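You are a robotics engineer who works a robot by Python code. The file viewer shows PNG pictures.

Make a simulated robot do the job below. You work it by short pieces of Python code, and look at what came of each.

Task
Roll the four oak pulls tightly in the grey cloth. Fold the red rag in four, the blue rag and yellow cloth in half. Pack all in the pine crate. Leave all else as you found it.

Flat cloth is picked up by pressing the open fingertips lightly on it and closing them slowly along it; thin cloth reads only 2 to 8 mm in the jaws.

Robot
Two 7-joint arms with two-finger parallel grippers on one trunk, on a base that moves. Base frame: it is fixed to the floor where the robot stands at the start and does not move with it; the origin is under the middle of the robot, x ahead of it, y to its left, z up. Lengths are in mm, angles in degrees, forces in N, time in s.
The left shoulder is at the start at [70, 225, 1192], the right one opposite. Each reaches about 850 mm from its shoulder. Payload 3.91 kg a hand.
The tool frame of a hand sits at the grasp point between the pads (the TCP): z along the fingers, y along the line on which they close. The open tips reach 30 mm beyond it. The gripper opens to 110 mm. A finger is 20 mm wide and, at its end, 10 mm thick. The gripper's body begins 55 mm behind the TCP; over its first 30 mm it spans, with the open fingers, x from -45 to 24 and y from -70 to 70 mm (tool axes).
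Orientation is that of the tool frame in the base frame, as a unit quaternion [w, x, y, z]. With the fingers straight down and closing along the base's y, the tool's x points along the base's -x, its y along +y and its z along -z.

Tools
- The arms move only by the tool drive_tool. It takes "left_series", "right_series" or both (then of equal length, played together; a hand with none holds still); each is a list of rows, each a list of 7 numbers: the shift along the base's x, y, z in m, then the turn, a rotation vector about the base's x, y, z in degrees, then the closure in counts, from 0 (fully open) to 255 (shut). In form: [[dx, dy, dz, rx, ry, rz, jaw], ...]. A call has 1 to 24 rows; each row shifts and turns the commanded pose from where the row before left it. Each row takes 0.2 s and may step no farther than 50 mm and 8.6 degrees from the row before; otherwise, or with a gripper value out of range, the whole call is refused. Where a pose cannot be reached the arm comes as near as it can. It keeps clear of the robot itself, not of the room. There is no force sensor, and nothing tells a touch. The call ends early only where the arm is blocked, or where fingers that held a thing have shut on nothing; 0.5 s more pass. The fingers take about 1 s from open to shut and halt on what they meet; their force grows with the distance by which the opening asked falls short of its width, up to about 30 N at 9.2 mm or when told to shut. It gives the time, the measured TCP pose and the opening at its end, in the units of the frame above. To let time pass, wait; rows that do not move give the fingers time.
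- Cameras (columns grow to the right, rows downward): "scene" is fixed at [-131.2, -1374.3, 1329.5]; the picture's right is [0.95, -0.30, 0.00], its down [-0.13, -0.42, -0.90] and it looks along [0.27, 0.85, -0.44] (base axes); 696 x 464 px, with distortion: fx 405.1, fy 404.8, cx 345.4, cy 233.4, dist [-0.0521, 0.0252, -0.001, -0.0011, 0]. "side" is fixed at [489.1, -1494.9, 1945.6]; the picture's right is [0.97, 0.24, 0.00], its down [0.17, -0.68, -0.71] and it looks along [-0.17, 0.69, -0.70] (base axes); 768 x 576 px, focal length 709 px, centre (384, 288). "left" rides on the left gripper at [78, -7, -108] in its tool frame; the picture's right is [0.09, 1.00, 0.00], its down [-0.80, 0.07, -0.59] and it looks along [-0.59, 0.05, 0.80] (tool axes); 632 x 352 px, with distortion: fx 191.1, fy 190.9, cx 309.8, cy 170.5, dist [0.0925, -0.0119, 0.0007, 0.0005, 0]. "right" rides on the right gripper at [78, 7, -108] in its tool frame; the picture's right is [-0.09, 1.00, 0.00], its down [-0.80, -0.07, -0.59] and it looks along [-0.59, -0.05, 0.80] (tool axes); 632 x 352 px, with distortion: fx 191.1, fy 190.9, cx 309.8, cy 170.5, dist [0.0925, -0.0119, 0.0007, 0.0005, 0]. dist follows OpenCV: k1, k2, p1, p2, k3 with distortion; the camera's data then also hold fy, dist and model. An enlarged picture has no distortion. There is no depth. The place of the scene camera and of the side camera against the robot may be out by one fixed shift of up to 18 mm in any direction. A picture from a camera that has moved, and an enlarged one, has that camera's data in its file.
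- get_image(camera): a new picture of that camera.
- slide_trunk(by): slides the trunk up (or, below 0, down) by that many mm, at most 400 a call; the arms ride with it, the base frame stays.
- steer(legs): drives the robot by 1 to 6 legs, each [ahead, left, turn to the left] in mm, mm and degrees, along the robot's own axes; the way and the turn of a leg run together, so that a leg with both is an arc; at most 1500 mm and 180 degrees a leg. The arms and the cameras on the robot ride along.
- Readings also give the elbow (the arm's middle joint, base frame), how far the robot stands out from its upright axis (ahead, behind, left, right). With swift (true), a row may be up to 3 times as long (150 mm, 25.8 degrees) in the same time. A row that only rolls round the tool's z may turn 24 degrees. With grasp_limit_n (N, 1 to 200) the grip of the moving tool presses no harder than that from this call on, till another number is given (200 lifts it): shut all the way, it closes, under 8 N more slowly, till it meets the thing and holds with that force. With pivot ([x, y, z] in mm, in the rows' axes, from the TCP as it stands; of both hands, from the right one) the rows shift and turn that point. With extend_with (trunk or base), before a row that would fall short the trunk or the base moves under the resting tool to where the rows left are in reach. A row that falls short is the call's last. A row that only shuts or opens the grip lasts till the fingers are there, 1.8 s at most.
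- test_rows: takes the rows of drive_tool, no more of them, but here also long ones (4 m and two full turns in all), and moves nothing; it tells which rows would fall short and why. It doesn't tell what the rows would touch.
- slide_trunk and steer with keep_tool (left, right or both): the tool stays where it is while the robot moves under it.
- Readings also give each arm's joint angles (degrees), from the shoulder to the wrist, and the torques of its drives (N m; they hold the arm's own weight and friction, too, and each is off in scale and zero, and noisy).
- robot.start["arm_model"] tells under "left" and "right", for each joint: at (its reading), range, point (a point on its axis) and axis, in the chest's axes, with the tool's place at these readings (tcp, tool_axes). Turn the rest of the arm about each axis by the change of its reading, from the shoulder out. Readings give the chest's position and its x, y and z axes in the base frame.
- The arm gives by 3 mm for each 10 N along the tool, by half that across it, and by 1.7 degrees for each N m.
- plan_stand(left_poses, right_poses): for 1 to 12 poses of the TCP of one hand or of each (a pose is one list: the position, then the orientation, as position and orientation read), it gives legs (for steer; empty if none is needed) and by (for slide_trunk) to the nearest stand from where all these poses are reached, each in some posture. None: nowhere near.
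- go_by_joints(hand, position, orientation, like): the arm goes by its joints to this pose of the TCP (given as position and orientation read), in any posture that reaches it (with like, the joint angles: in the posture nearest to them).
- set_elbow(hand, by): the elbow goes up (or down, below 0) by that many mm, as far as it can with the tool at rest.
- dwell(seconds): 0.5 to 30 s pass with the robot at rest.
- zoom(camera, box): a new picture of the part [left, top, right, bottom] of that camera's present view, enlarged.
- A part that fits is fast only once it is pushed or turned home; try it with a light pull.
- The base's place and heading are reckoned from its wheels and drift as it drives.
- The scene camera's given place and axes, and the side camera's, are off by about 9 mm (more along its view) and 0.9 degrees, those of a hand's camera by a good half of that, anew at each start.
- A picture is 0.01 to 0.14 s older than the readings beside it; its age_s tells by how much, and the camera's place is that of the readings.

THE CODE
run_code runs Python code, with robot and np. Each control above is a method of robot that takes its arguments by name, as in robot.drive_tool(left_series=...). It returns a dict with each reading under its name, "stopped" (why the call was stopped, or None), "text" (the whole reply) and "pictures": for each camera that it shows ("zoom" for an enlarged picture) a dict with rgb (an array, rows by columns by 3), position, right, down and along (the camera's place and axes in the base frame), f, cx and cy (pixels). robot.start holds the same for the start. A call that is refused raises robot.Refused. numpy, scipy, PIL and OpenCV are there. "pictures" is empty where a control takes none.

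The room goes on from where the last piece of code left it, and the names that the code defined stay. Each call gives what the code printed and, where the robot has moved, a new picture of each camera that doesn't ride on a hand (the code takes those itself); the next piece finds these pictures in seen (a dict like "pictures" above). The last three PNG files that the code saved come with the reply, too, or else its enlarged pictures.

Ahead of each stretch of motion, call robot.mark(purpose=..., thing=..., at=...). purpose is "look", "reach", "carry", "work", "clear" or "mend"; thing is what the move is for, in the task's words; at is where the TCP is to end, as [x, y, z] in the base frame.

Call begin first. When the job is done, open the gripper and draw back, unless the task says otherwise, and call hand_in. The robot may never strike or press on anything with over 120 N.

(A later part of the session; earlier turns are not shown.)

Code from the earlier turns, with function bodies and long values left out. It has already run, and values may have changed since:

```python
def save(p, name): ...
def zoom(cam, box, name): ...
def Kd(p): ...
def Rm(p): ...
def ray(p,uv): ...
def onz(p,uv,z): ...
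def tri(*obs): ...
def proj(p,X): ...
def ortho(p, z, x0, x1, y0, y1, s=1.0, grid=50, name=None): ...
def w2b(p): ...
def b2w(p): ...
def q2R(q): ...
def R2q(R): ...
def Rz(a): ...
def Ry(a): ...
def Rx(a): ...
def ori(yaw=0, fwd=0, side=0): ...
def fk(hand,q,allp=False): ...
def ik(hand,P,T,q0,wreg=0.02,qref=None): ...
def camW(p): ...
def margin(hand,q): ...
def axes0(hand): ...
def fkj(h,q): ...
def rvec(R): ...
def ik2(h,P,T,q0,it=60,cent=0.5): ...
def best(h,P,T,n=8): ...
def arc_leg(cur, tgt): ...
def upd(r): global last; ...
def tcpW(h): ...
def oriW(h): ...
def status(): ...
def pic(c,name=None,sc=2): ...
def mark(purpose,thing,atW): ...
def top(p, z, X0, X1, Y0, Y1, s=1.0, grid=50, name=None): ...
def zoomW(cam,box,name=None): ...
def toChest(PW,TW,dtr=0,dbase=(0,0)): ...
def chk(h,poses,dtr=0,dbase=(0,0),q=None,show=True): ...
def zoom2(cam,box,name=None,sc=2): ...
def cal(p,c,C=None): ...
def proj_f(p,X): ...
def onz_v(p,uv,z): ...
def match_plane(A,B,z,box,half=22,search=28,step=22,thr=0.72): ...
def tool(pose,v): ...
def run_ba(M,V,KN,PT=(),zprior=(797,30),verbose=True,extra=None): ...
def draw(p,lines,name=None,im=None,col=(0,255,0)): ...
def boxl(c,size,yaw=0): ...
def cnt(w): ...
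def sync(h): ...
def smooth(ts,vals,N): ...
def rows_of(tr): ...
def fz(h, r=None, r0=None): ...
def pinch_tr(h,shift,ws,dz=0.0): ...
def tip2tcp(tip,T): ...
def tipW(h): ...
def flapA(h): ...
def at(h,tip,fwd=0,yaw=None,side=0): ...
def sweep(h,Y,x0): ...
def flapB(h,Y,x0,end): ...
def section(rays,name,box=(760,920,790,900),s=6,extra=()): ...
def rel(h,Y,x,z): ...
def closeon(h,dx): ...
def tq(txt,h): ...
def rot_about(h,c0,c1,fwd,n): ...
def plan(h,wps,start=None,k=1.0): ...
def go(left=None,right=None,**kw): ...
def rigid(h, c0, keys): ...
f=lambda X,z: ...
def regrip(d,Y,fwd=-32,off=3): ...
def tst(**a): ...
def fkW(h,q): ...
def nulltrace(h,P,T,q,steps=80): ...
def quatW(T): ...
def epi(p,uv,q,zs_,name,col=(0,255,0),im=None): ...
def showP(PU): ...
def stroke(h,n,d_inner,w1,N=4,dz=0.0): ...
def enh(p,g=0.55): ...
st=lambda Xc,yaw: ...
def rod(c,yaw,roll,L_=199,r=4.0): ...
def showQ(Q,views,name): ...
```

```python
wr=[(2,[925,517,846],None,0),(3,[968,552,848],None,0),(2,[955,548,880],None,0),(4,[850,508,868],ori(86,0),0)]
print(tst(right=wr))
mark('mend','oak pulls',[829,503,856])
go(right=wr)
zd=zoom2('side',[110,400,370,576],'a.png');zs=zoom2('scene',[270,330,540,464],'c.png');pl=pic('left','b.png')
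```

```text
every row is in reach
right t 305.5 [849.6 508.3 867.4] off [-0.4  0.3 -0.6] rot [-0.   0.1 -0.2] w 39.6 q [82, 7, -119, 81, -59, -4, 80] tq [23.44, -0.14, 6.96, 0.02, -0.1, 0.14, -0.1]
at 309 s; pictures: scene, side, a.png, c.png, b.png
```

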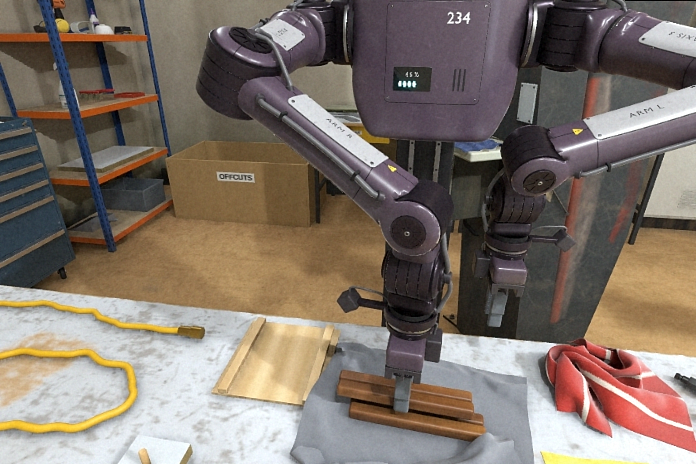

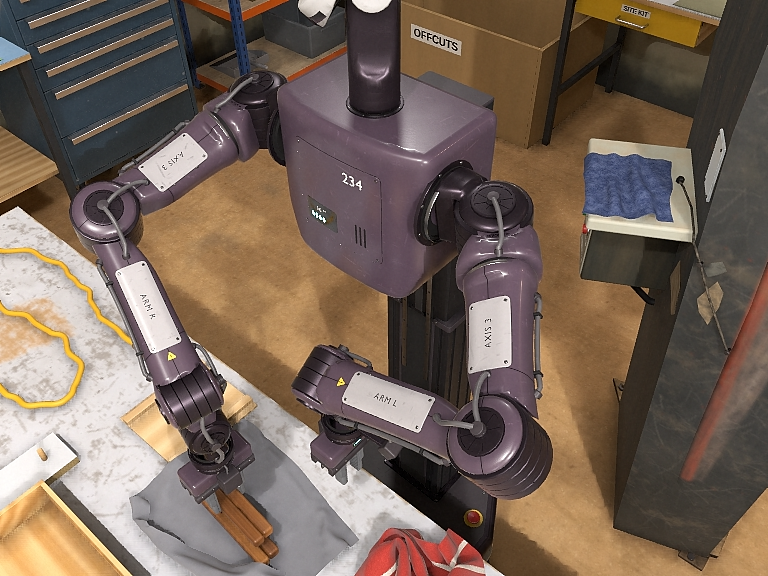

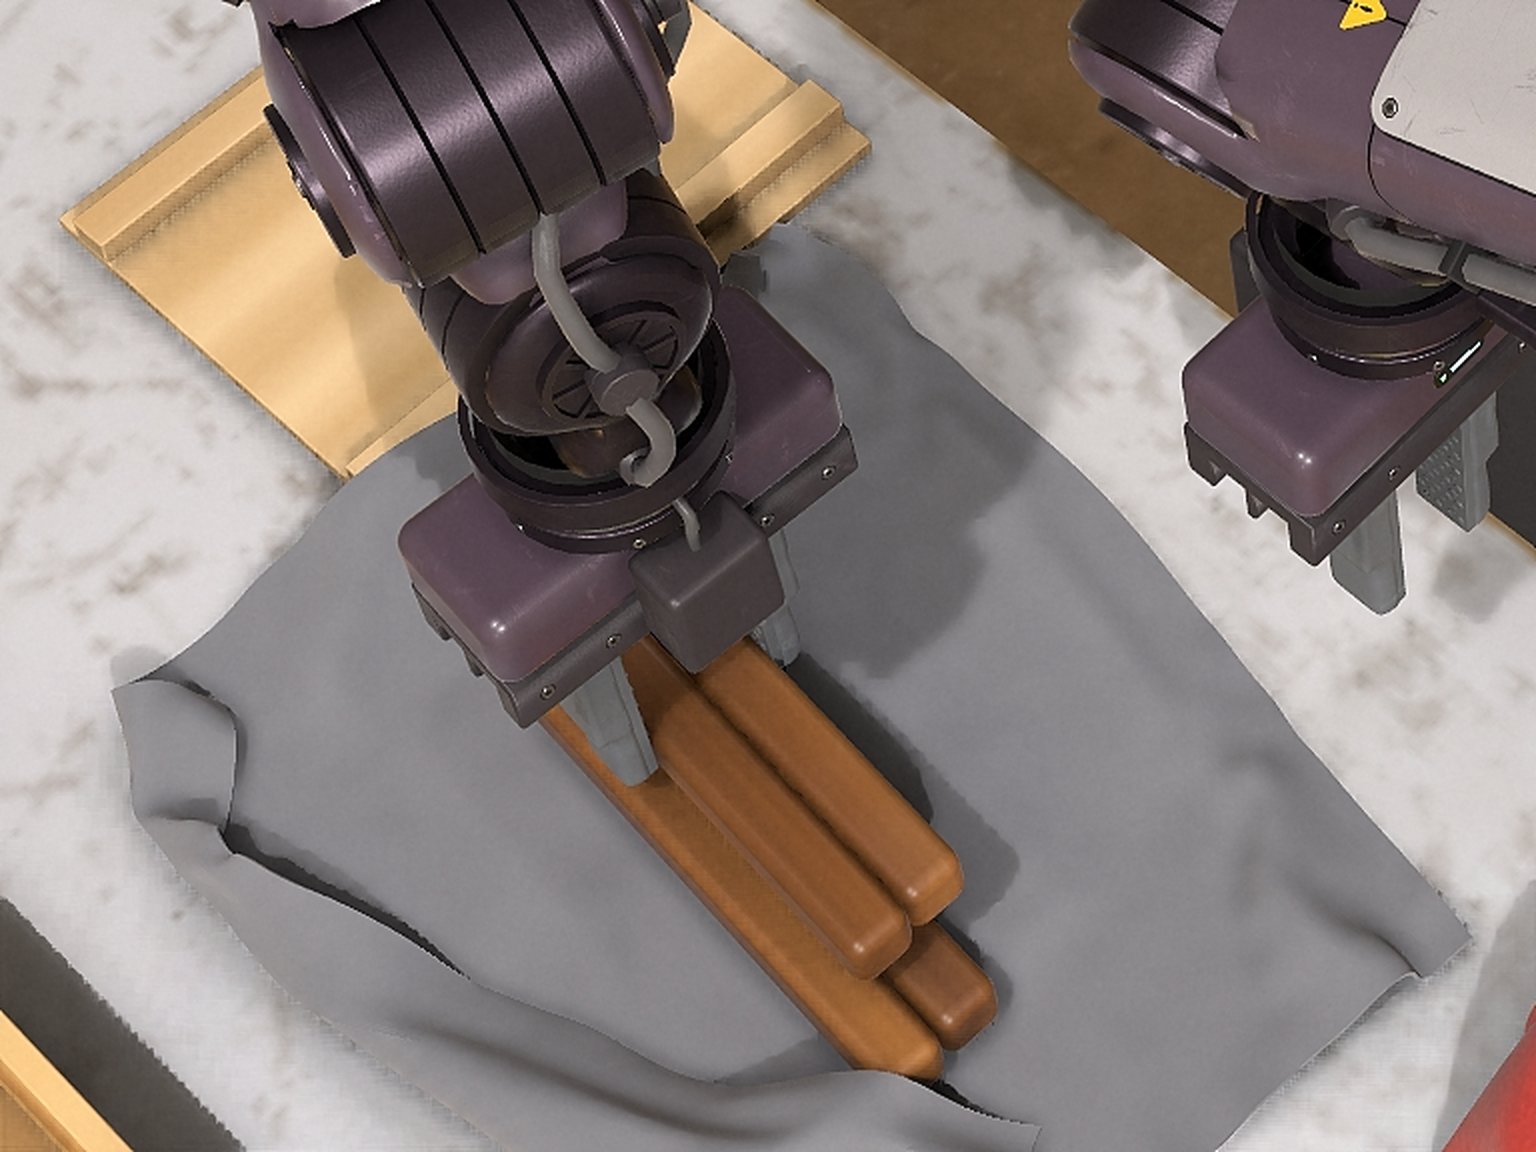

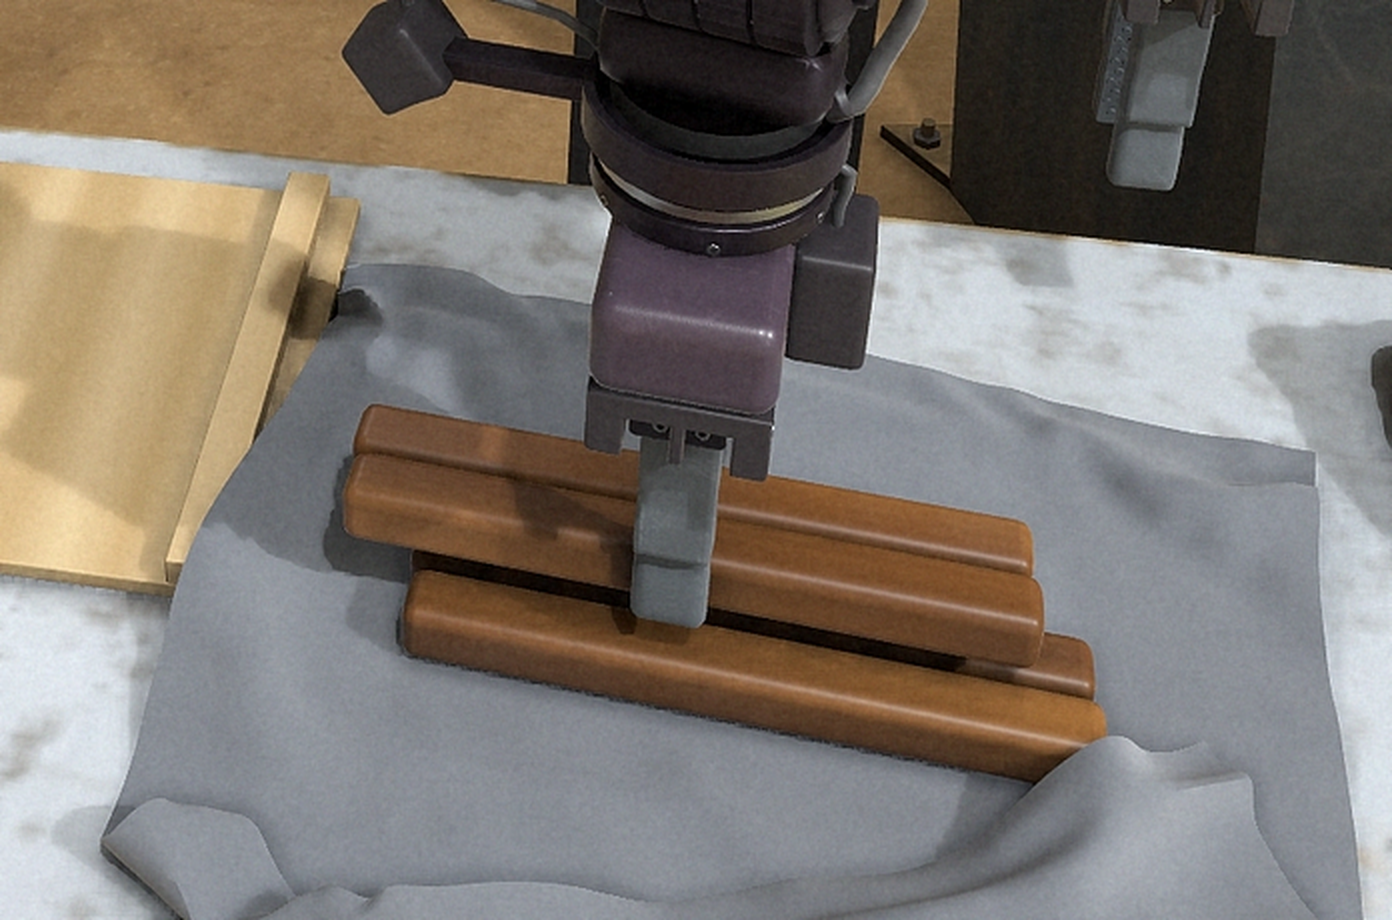

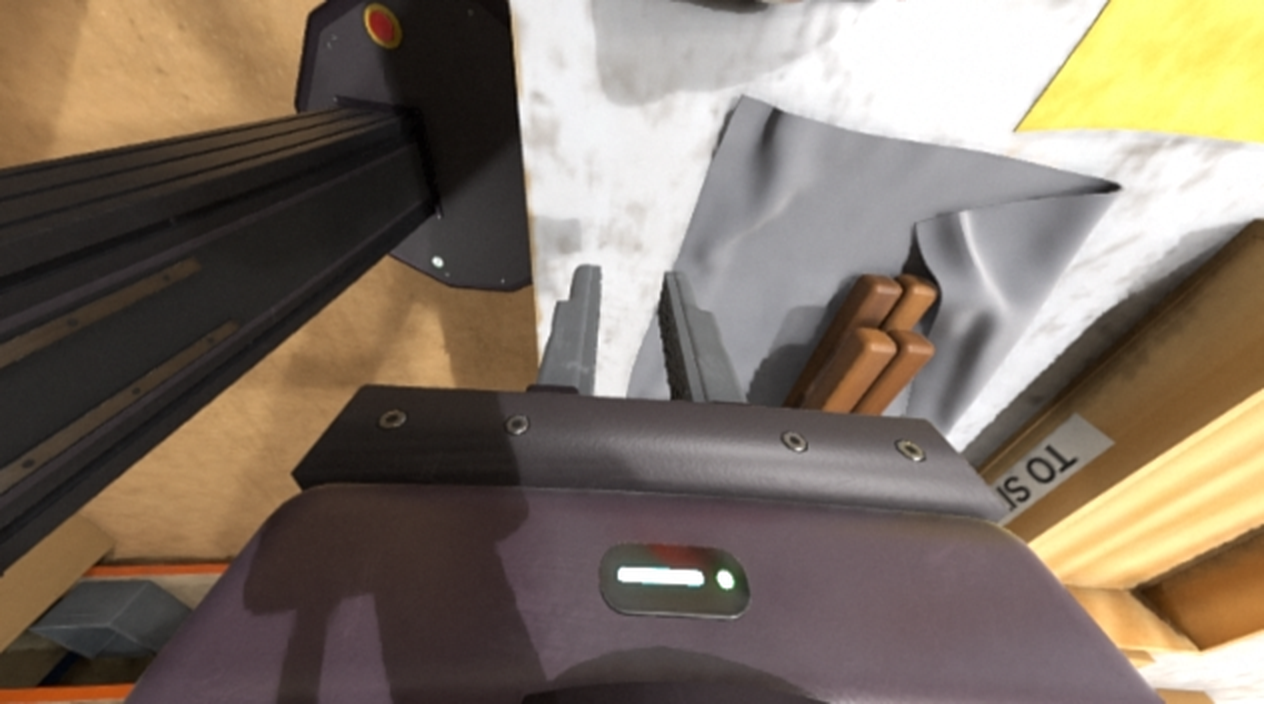

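```python
zd=zoom2('side',[170,450,330,576]);zs=zoom2('scene',[330,365,510,464]);zl=zoom2('left',[380,80,560,210])
D,S,L=cal(zd,'side'),cal(zs,'scene'),cal(zl,'left')
Q={'n':([855.5,528,811.6],-4,0),'f':([875.5,526.6,811.6],-4,0),'t':([839.6,509,843.5],-4,0),'1':([859.6,507.6,843.5],-4,0)}
showQ(Q,[D],'a.png');showQ(Q,[L],'b.png');showQ(Q,[S],'c.png')
```

```text
at 312 s; pictures: a.png, b.png, c.png
```

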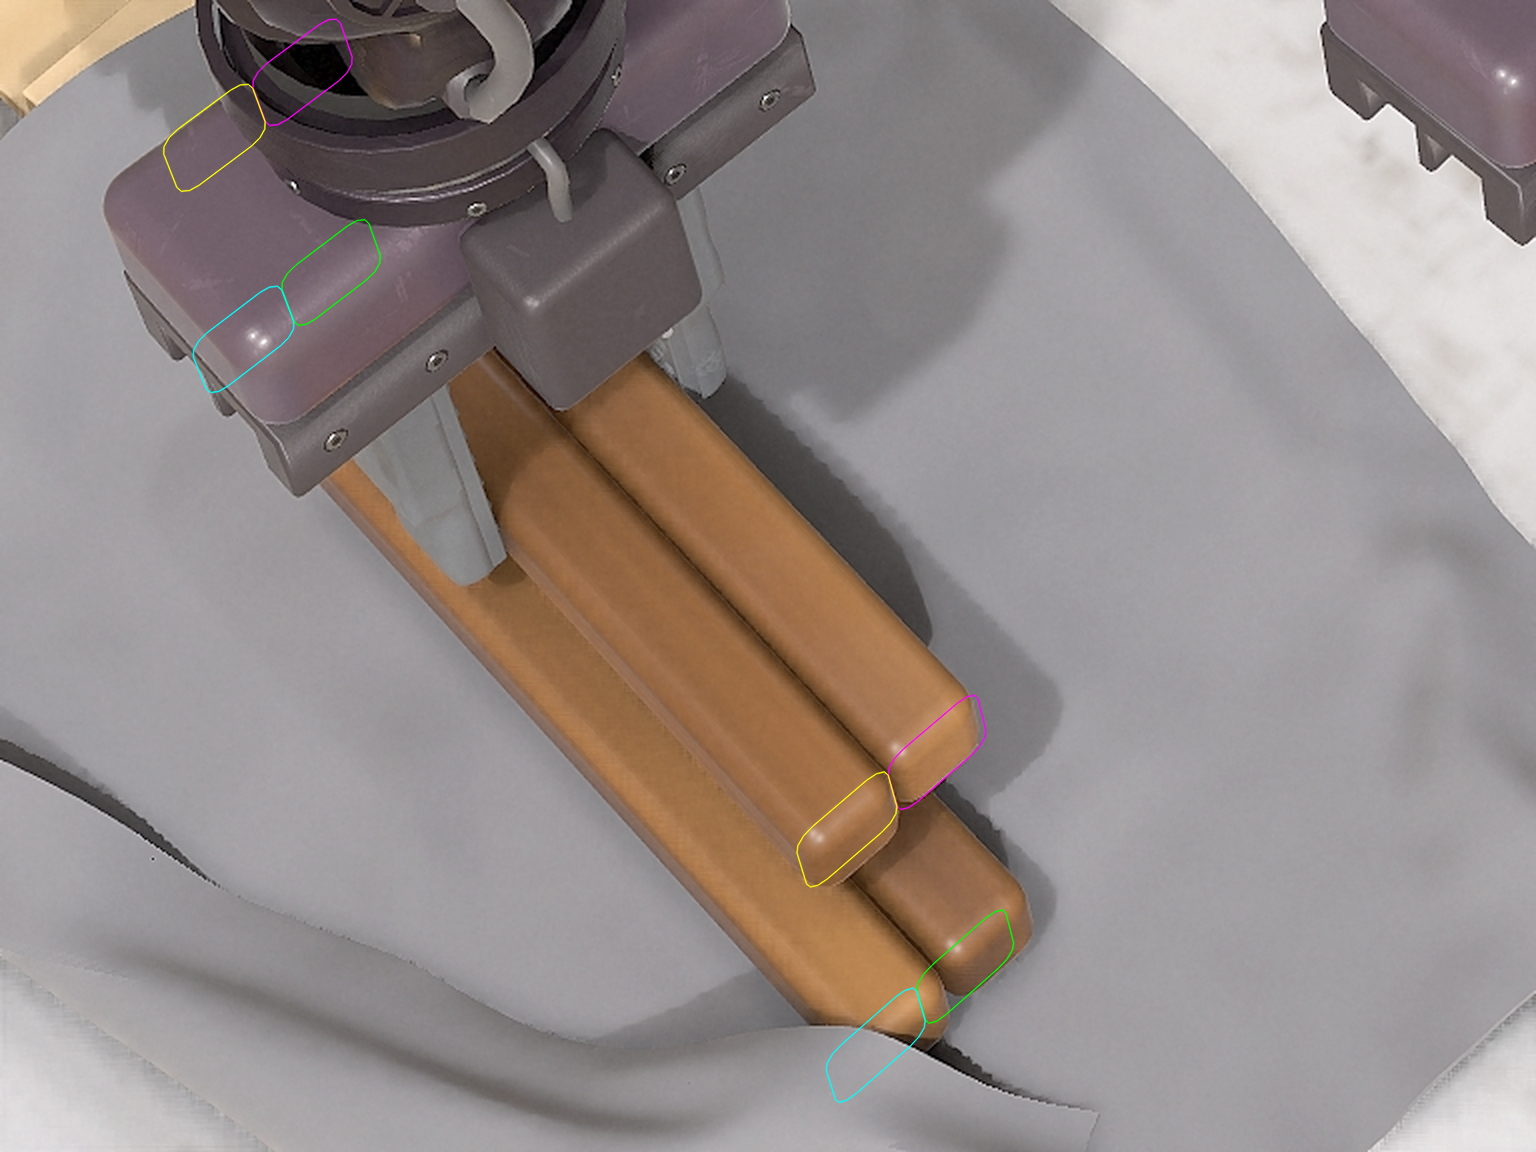

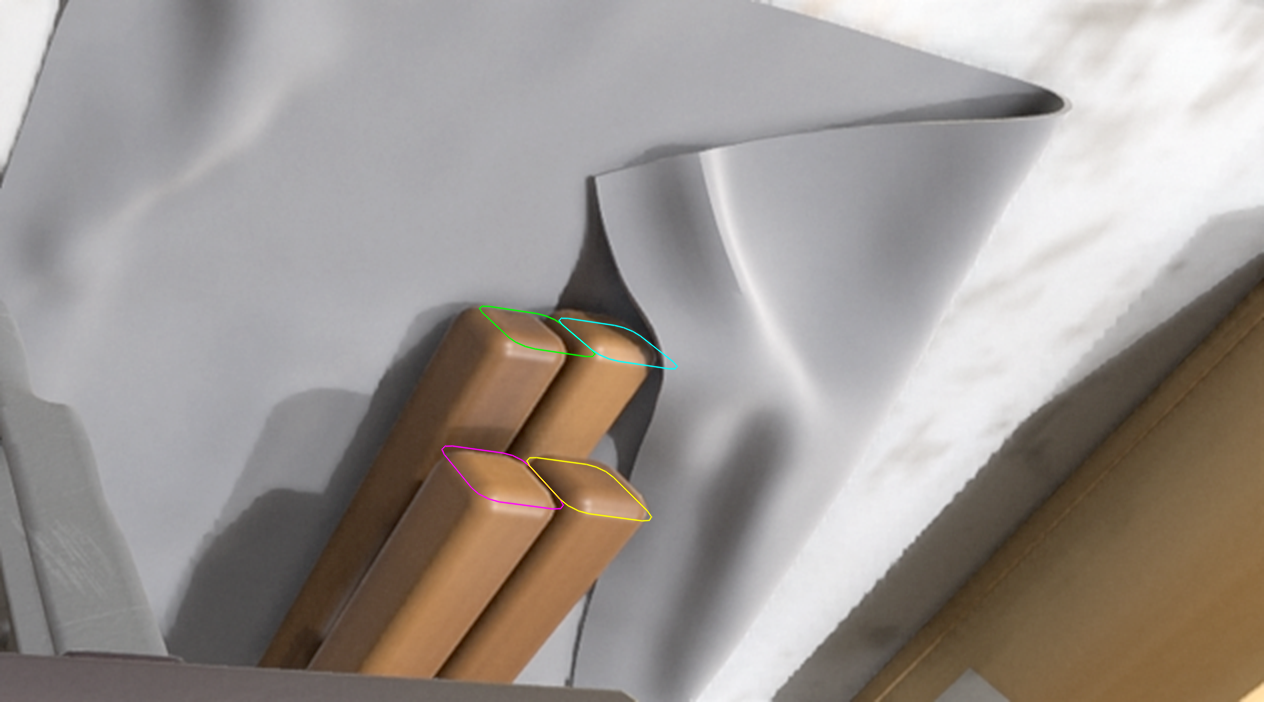

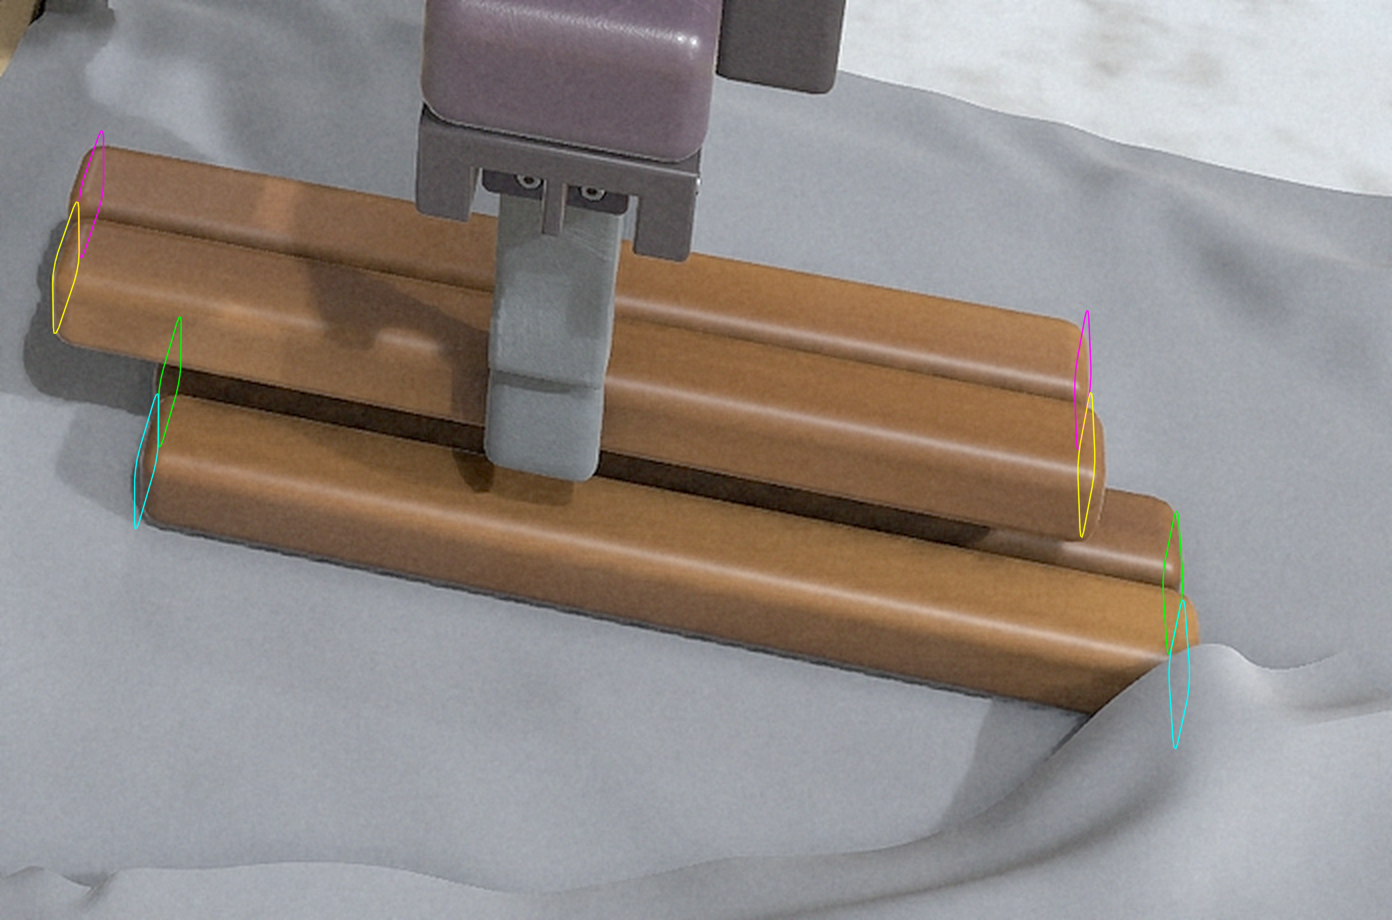

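```python
a_,b_=onz(S,(160,523),803.5),onz(S,(1080,710),803.5);d=b_-a_;yb=np.degrees(np.arctan2(-d[0],d[1]));print(a_,b_,yb)
a2,b2=onz(S,(170,466),820.3),onz(S,(1140,655),820.3);d=b2-a2;print(a2,b2,np.degrees(np.arctan2(-d[0],d[1])))
a3,b3=onz(S,(90,283),852.2),onz(S,(1080,468),852.2);d=b3-a3;print(a3,b3,np.degrees(np.arctan2(-d[0],d[1])))
for p,q in ((a2,b2),(a3,b3)):
    print([round(float(np.interp(y,[p[1],q[1]],[p[0],q[0]])),1) for y in (508.3,522)])
```

```text
[876.02839575 433.32227192 803.5       ] [886.70543428 606.95426904 803.5       ] -3.5188210086847773
[876.62163674 435.30547964 820.3       ] [886.81630026 615.30211341 820.3       ] -3.241659558550318
[864.18597837 417.39176857 852.2       ] [875.47298518 601.79327176 852.2       ] -3.5026397803087983
[880.8, 881.5]
[869.8, 870.6]
at 312 s; pictures: none, as the robot has not moved
```

```python
go(right=[(2,[861.6,522,862],ori(86.2,0),0),(2,[861.7,522,856.7],None,0)])
go(right=[(1,[861.7,522,856.5],None,48)],grasp_limit_n=200)
wr=[(2,[862,520,888],None,48),(5,[935,405,885],ori(85,0),26)]
wl=[(7,[888,668,890],ori(-90,0),26)]
print(tst(left=wl,right=wr))
mark('reach','grey cloth',[935,405,885])
go(left=wl,right=wr)
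zl=zoom2('left',[180,20,460,200],'a.png');zr=zoom2('right',[160,20,440,200],'b.png')
z2=zoom2('side',[90,420,330,576],'c.png')
```

```text
right t 315.6 [861.5 521.8 856.1] off [-0.2 -0.2 -0.6] rot [-0.   0.1 -0.2] w 39.2 q [80, 3, -119, 75, -59, -2, 77] tq [23.63, -0.16, 6.63, 0.8, -0.1, 0.03, 0.0]
right t 316.7 [861.5 522.3 856.2] off [-0.2  0.3 -0.3] rot [-0.   0.2  0.2] w 47.2 q [80, 3, -120, 75, -59, -2, 77] tq [23.06, -0.19, 6.47, 0.21, 0.02, 0.06, -0.01]
every row is in reach
left t 319.3 [888.8 667.  891.1] off [ 0.8 -1.   1.1] rot [ 0.1 -0.2 -0.2] w 27.2 q [82, 32, -112, 89, -63, -7, 57] tq [17.37, 0.34, 9.12, 0.42, -0.03, -0.1, 0.04]
right t 319.3 [934.  405.3 884.6] off [-1.   0.3 -0.4] rot [-0.   0.   0.1] w 25.6 q [86, 17, -122, 74, -57, 5, 64] tq [25.21, -0.25, 6.54, -1.21, -0.09, -0.05, 0.0]
at 319 s; pictures: scene, side, a.png, b.png, c.png
```

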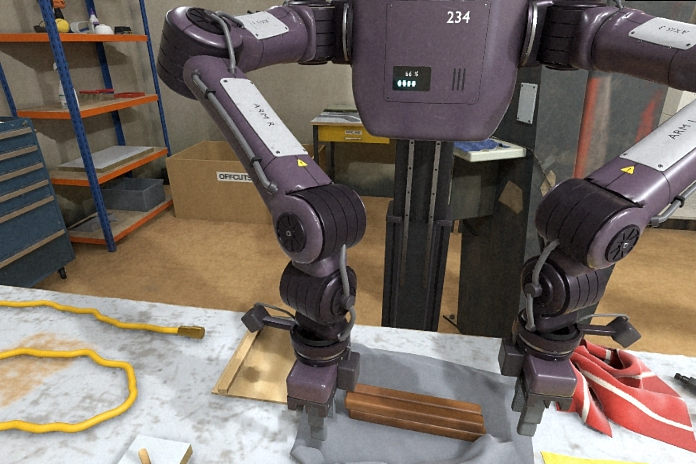

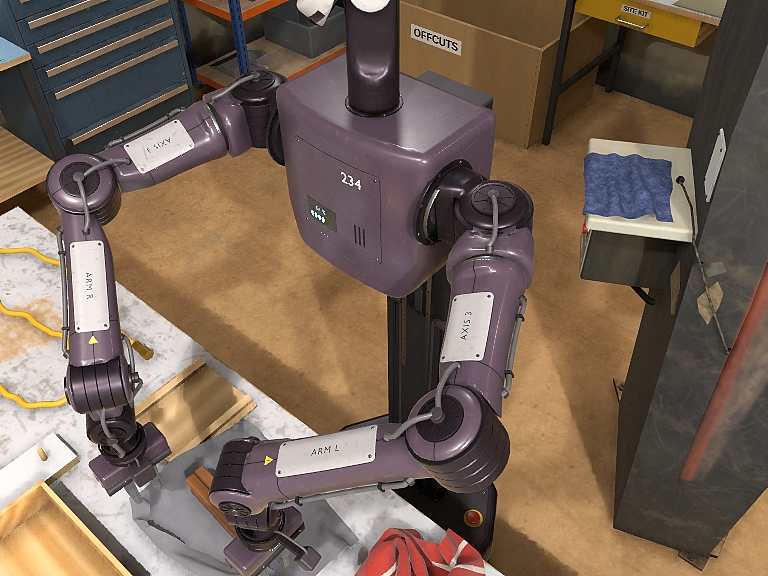

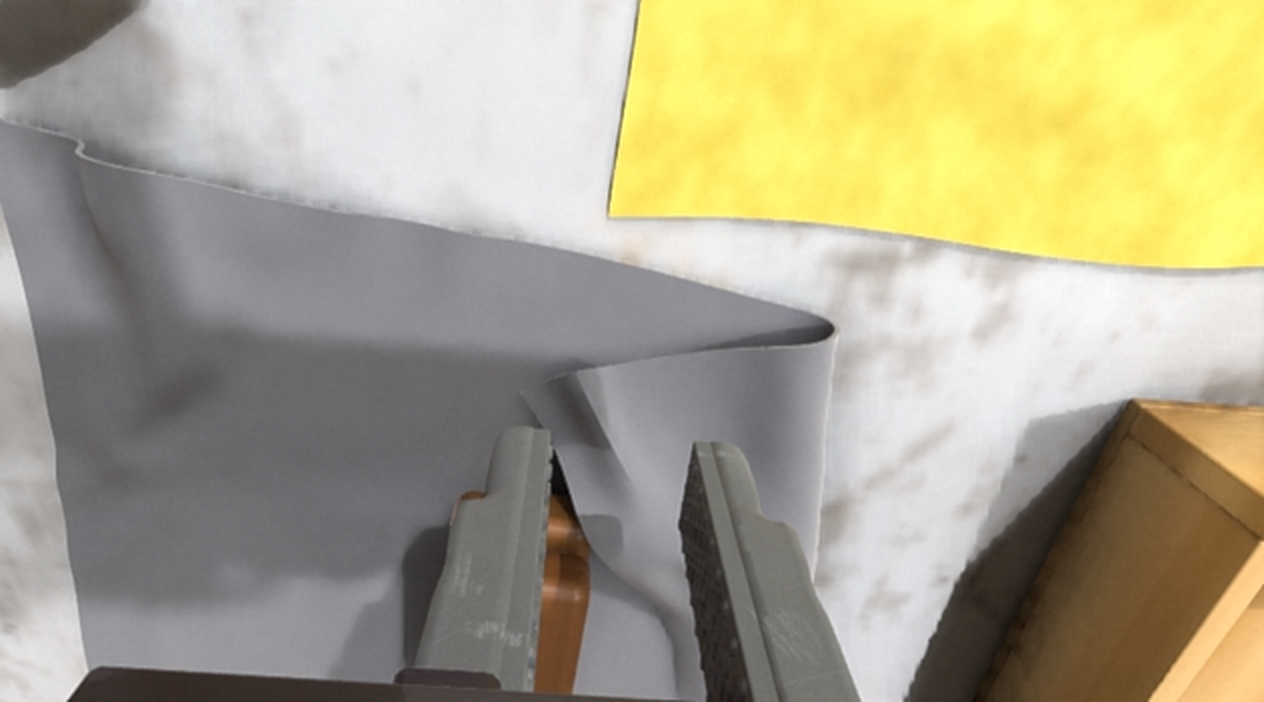

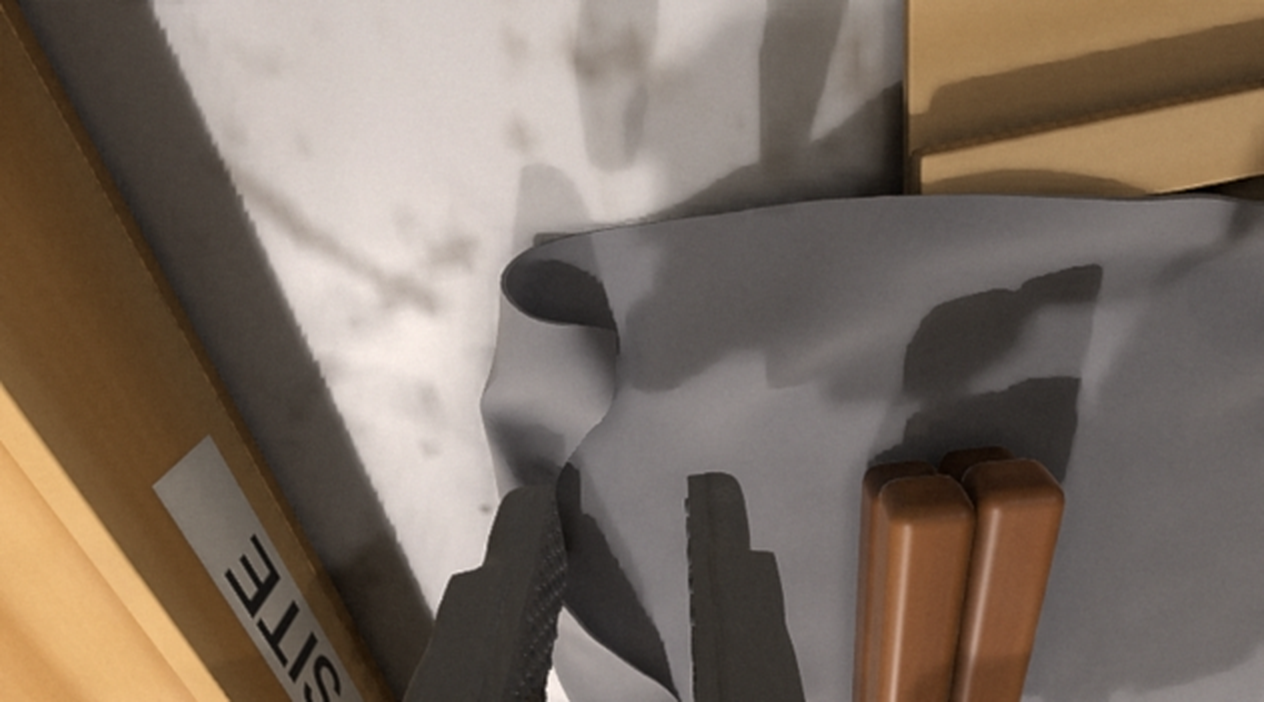

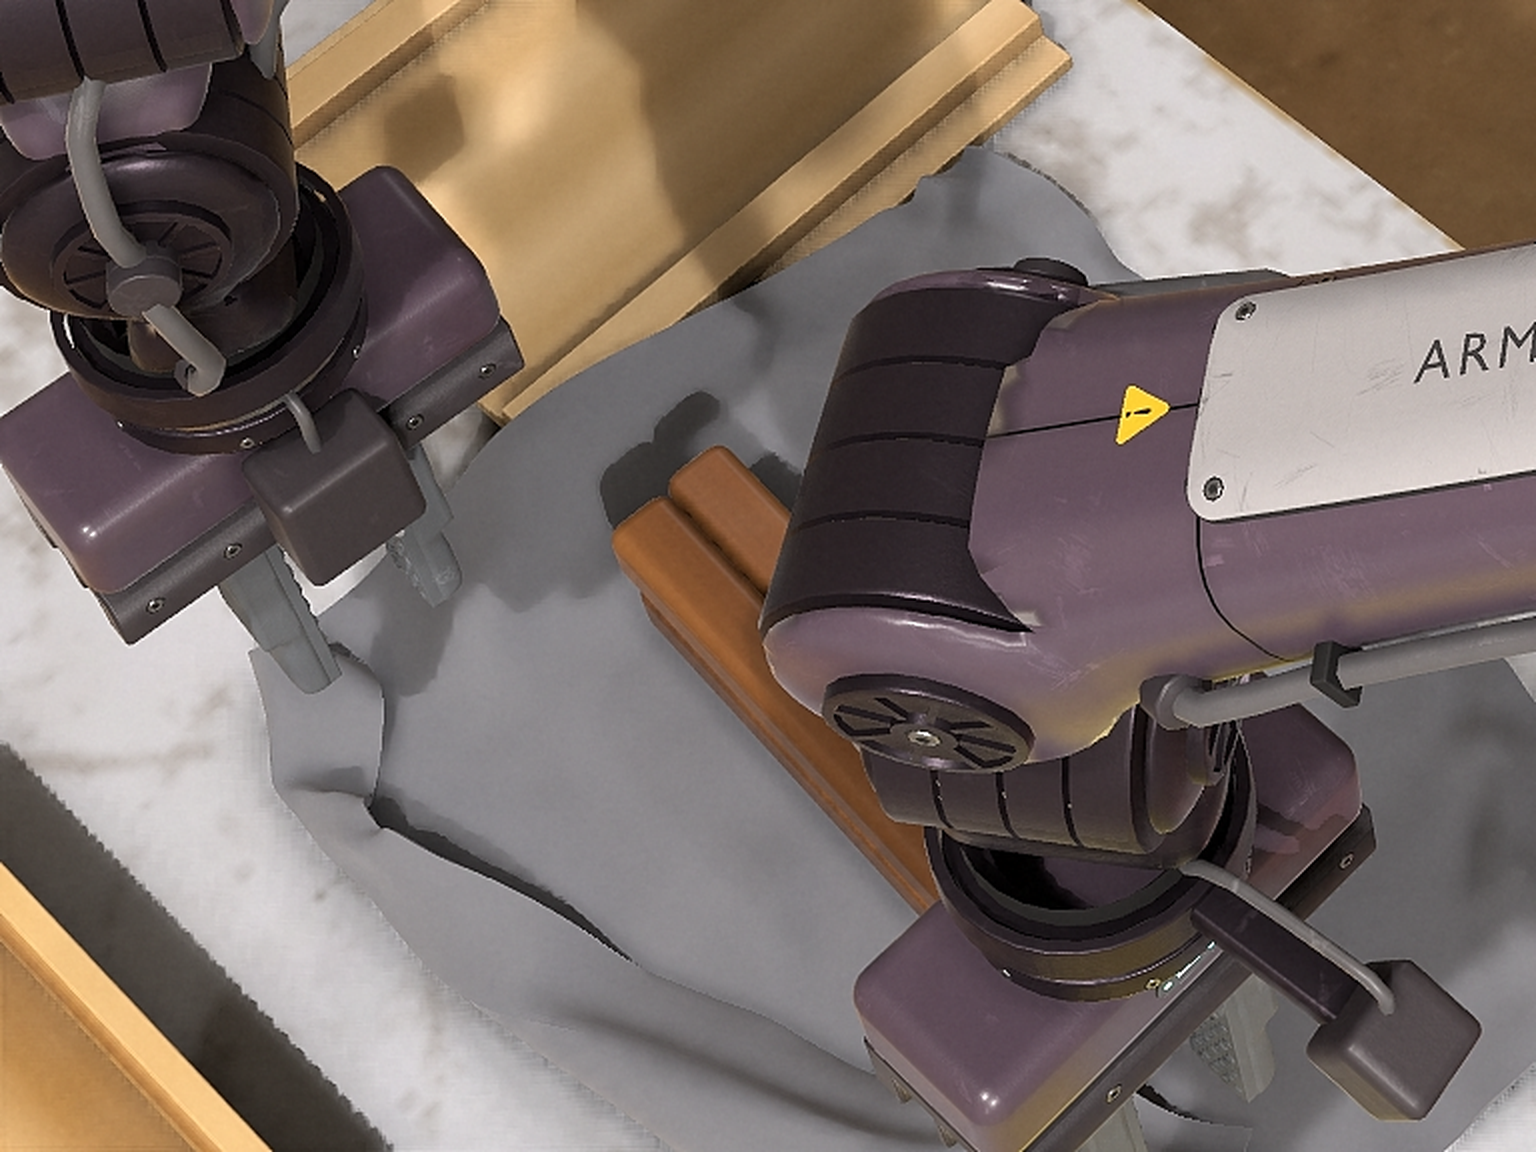

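```python
status()
zl=zoom2('left',[140,0,500,230],'zl.png')
zr=zoom2('right',[120,0,480,230],'zr.png')
z2=zoom2('side',[110,400,370,576],'z2.png')
```

```text
t 319.3 stopped None baseW [412.8 514.7] head -116.4 chest z 1333.8
left [888.8 667.  891.1] z [ 0.004  0.001 -1.   ] y [ 1.    -0.003  0.004] w 27.2 q [81.5, 32.0, -112.1, 88.9, -63.1, -7.1, 57.1]
right [934.  405.3 884.6] z [ 0.  0. -1.] y [-0.996  0.085  0.   ] w 25.6 q [86.2, 16.8, -121.8, 74.2, -57.1, 4.7, 64.3]
at 319 s; pictures: zl.png, zr.png, z2.png
```

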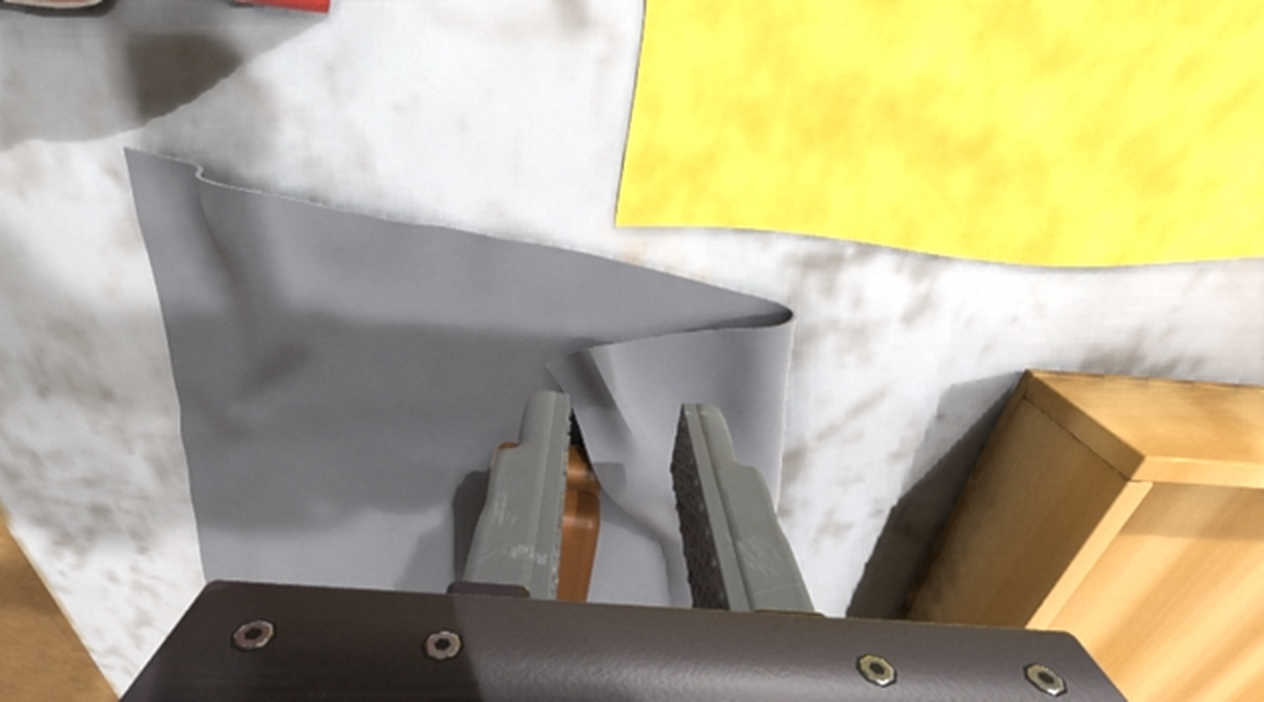

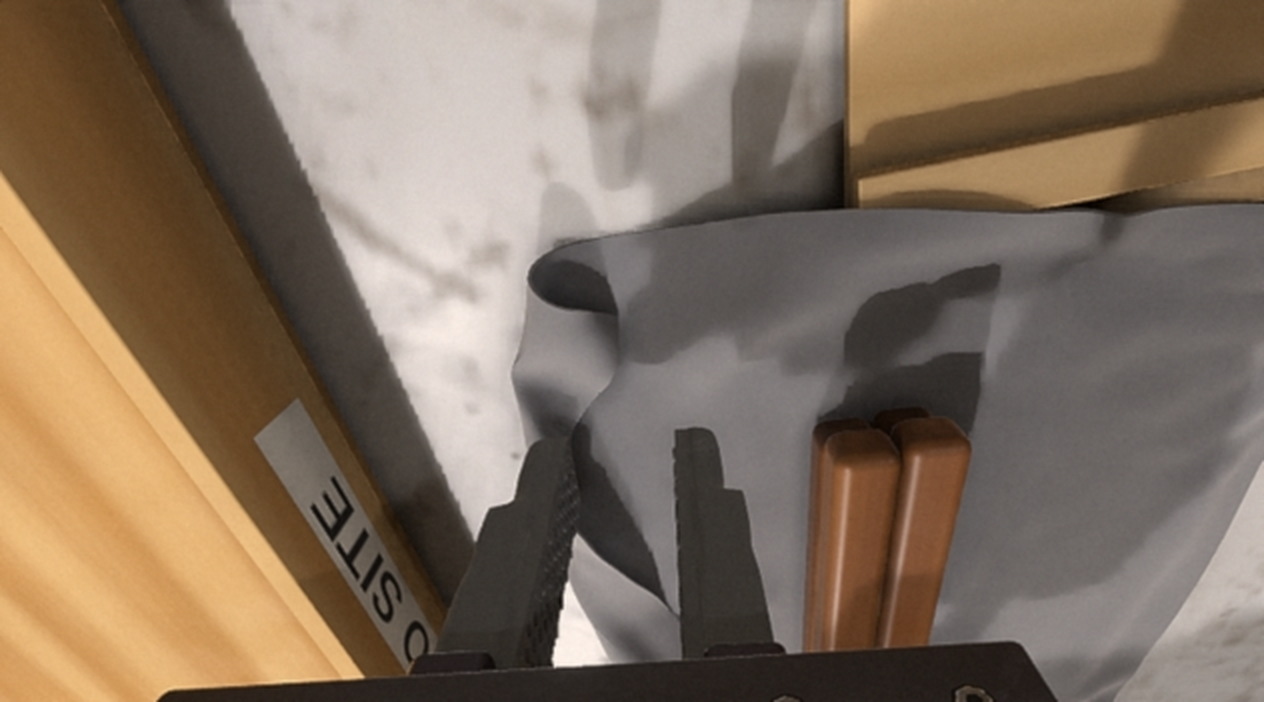

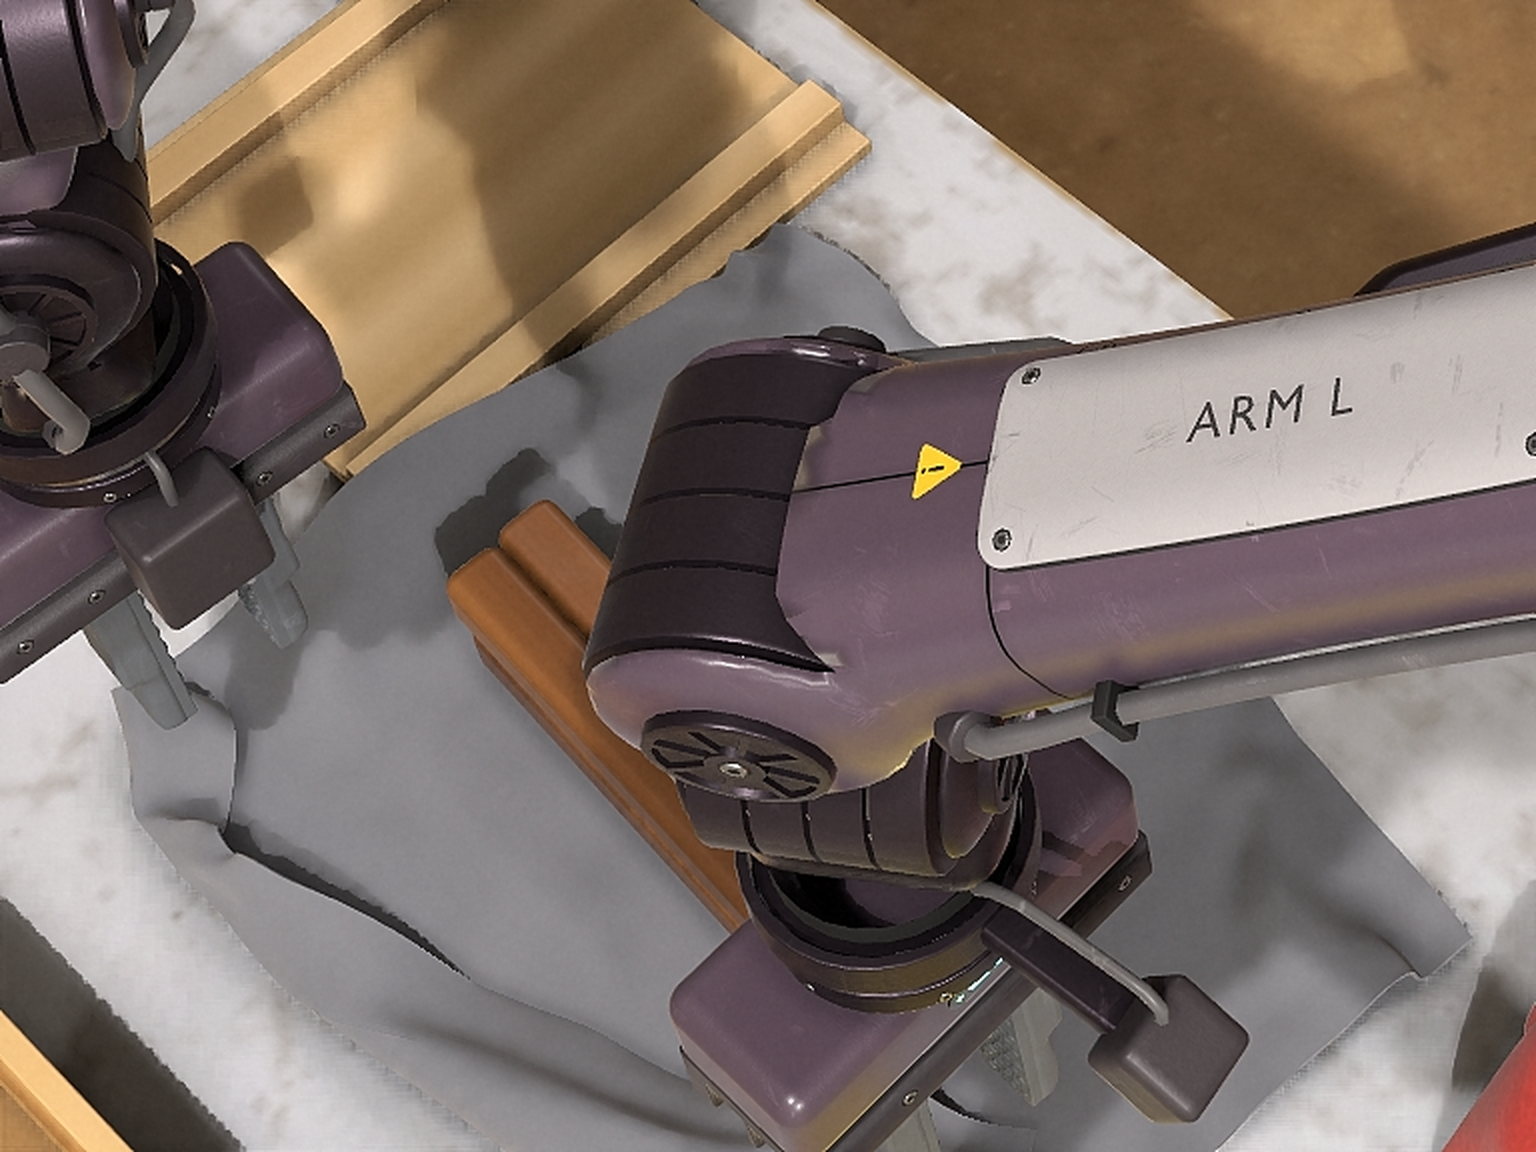

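```python
pl=cal(pic('left'),'left');pr=cal(pic('right'),'right')
zlc=cal(zl,'left');zrc=cal(zr,'right');z2c=cal(z2,'side')
a=top(zlc,804,780,1020,560,740,s=4,grid=20,name='ta.png')
b=top(zrc,806,820,1020,340,540,s=4,grid=20,name='tb.png')
c=top(z2c,804,680,1040,320,740,s=3,grid=20,name='tc.png')
```

```text
at 319 s; pictures: ta.png, tb.png, tc.png
```

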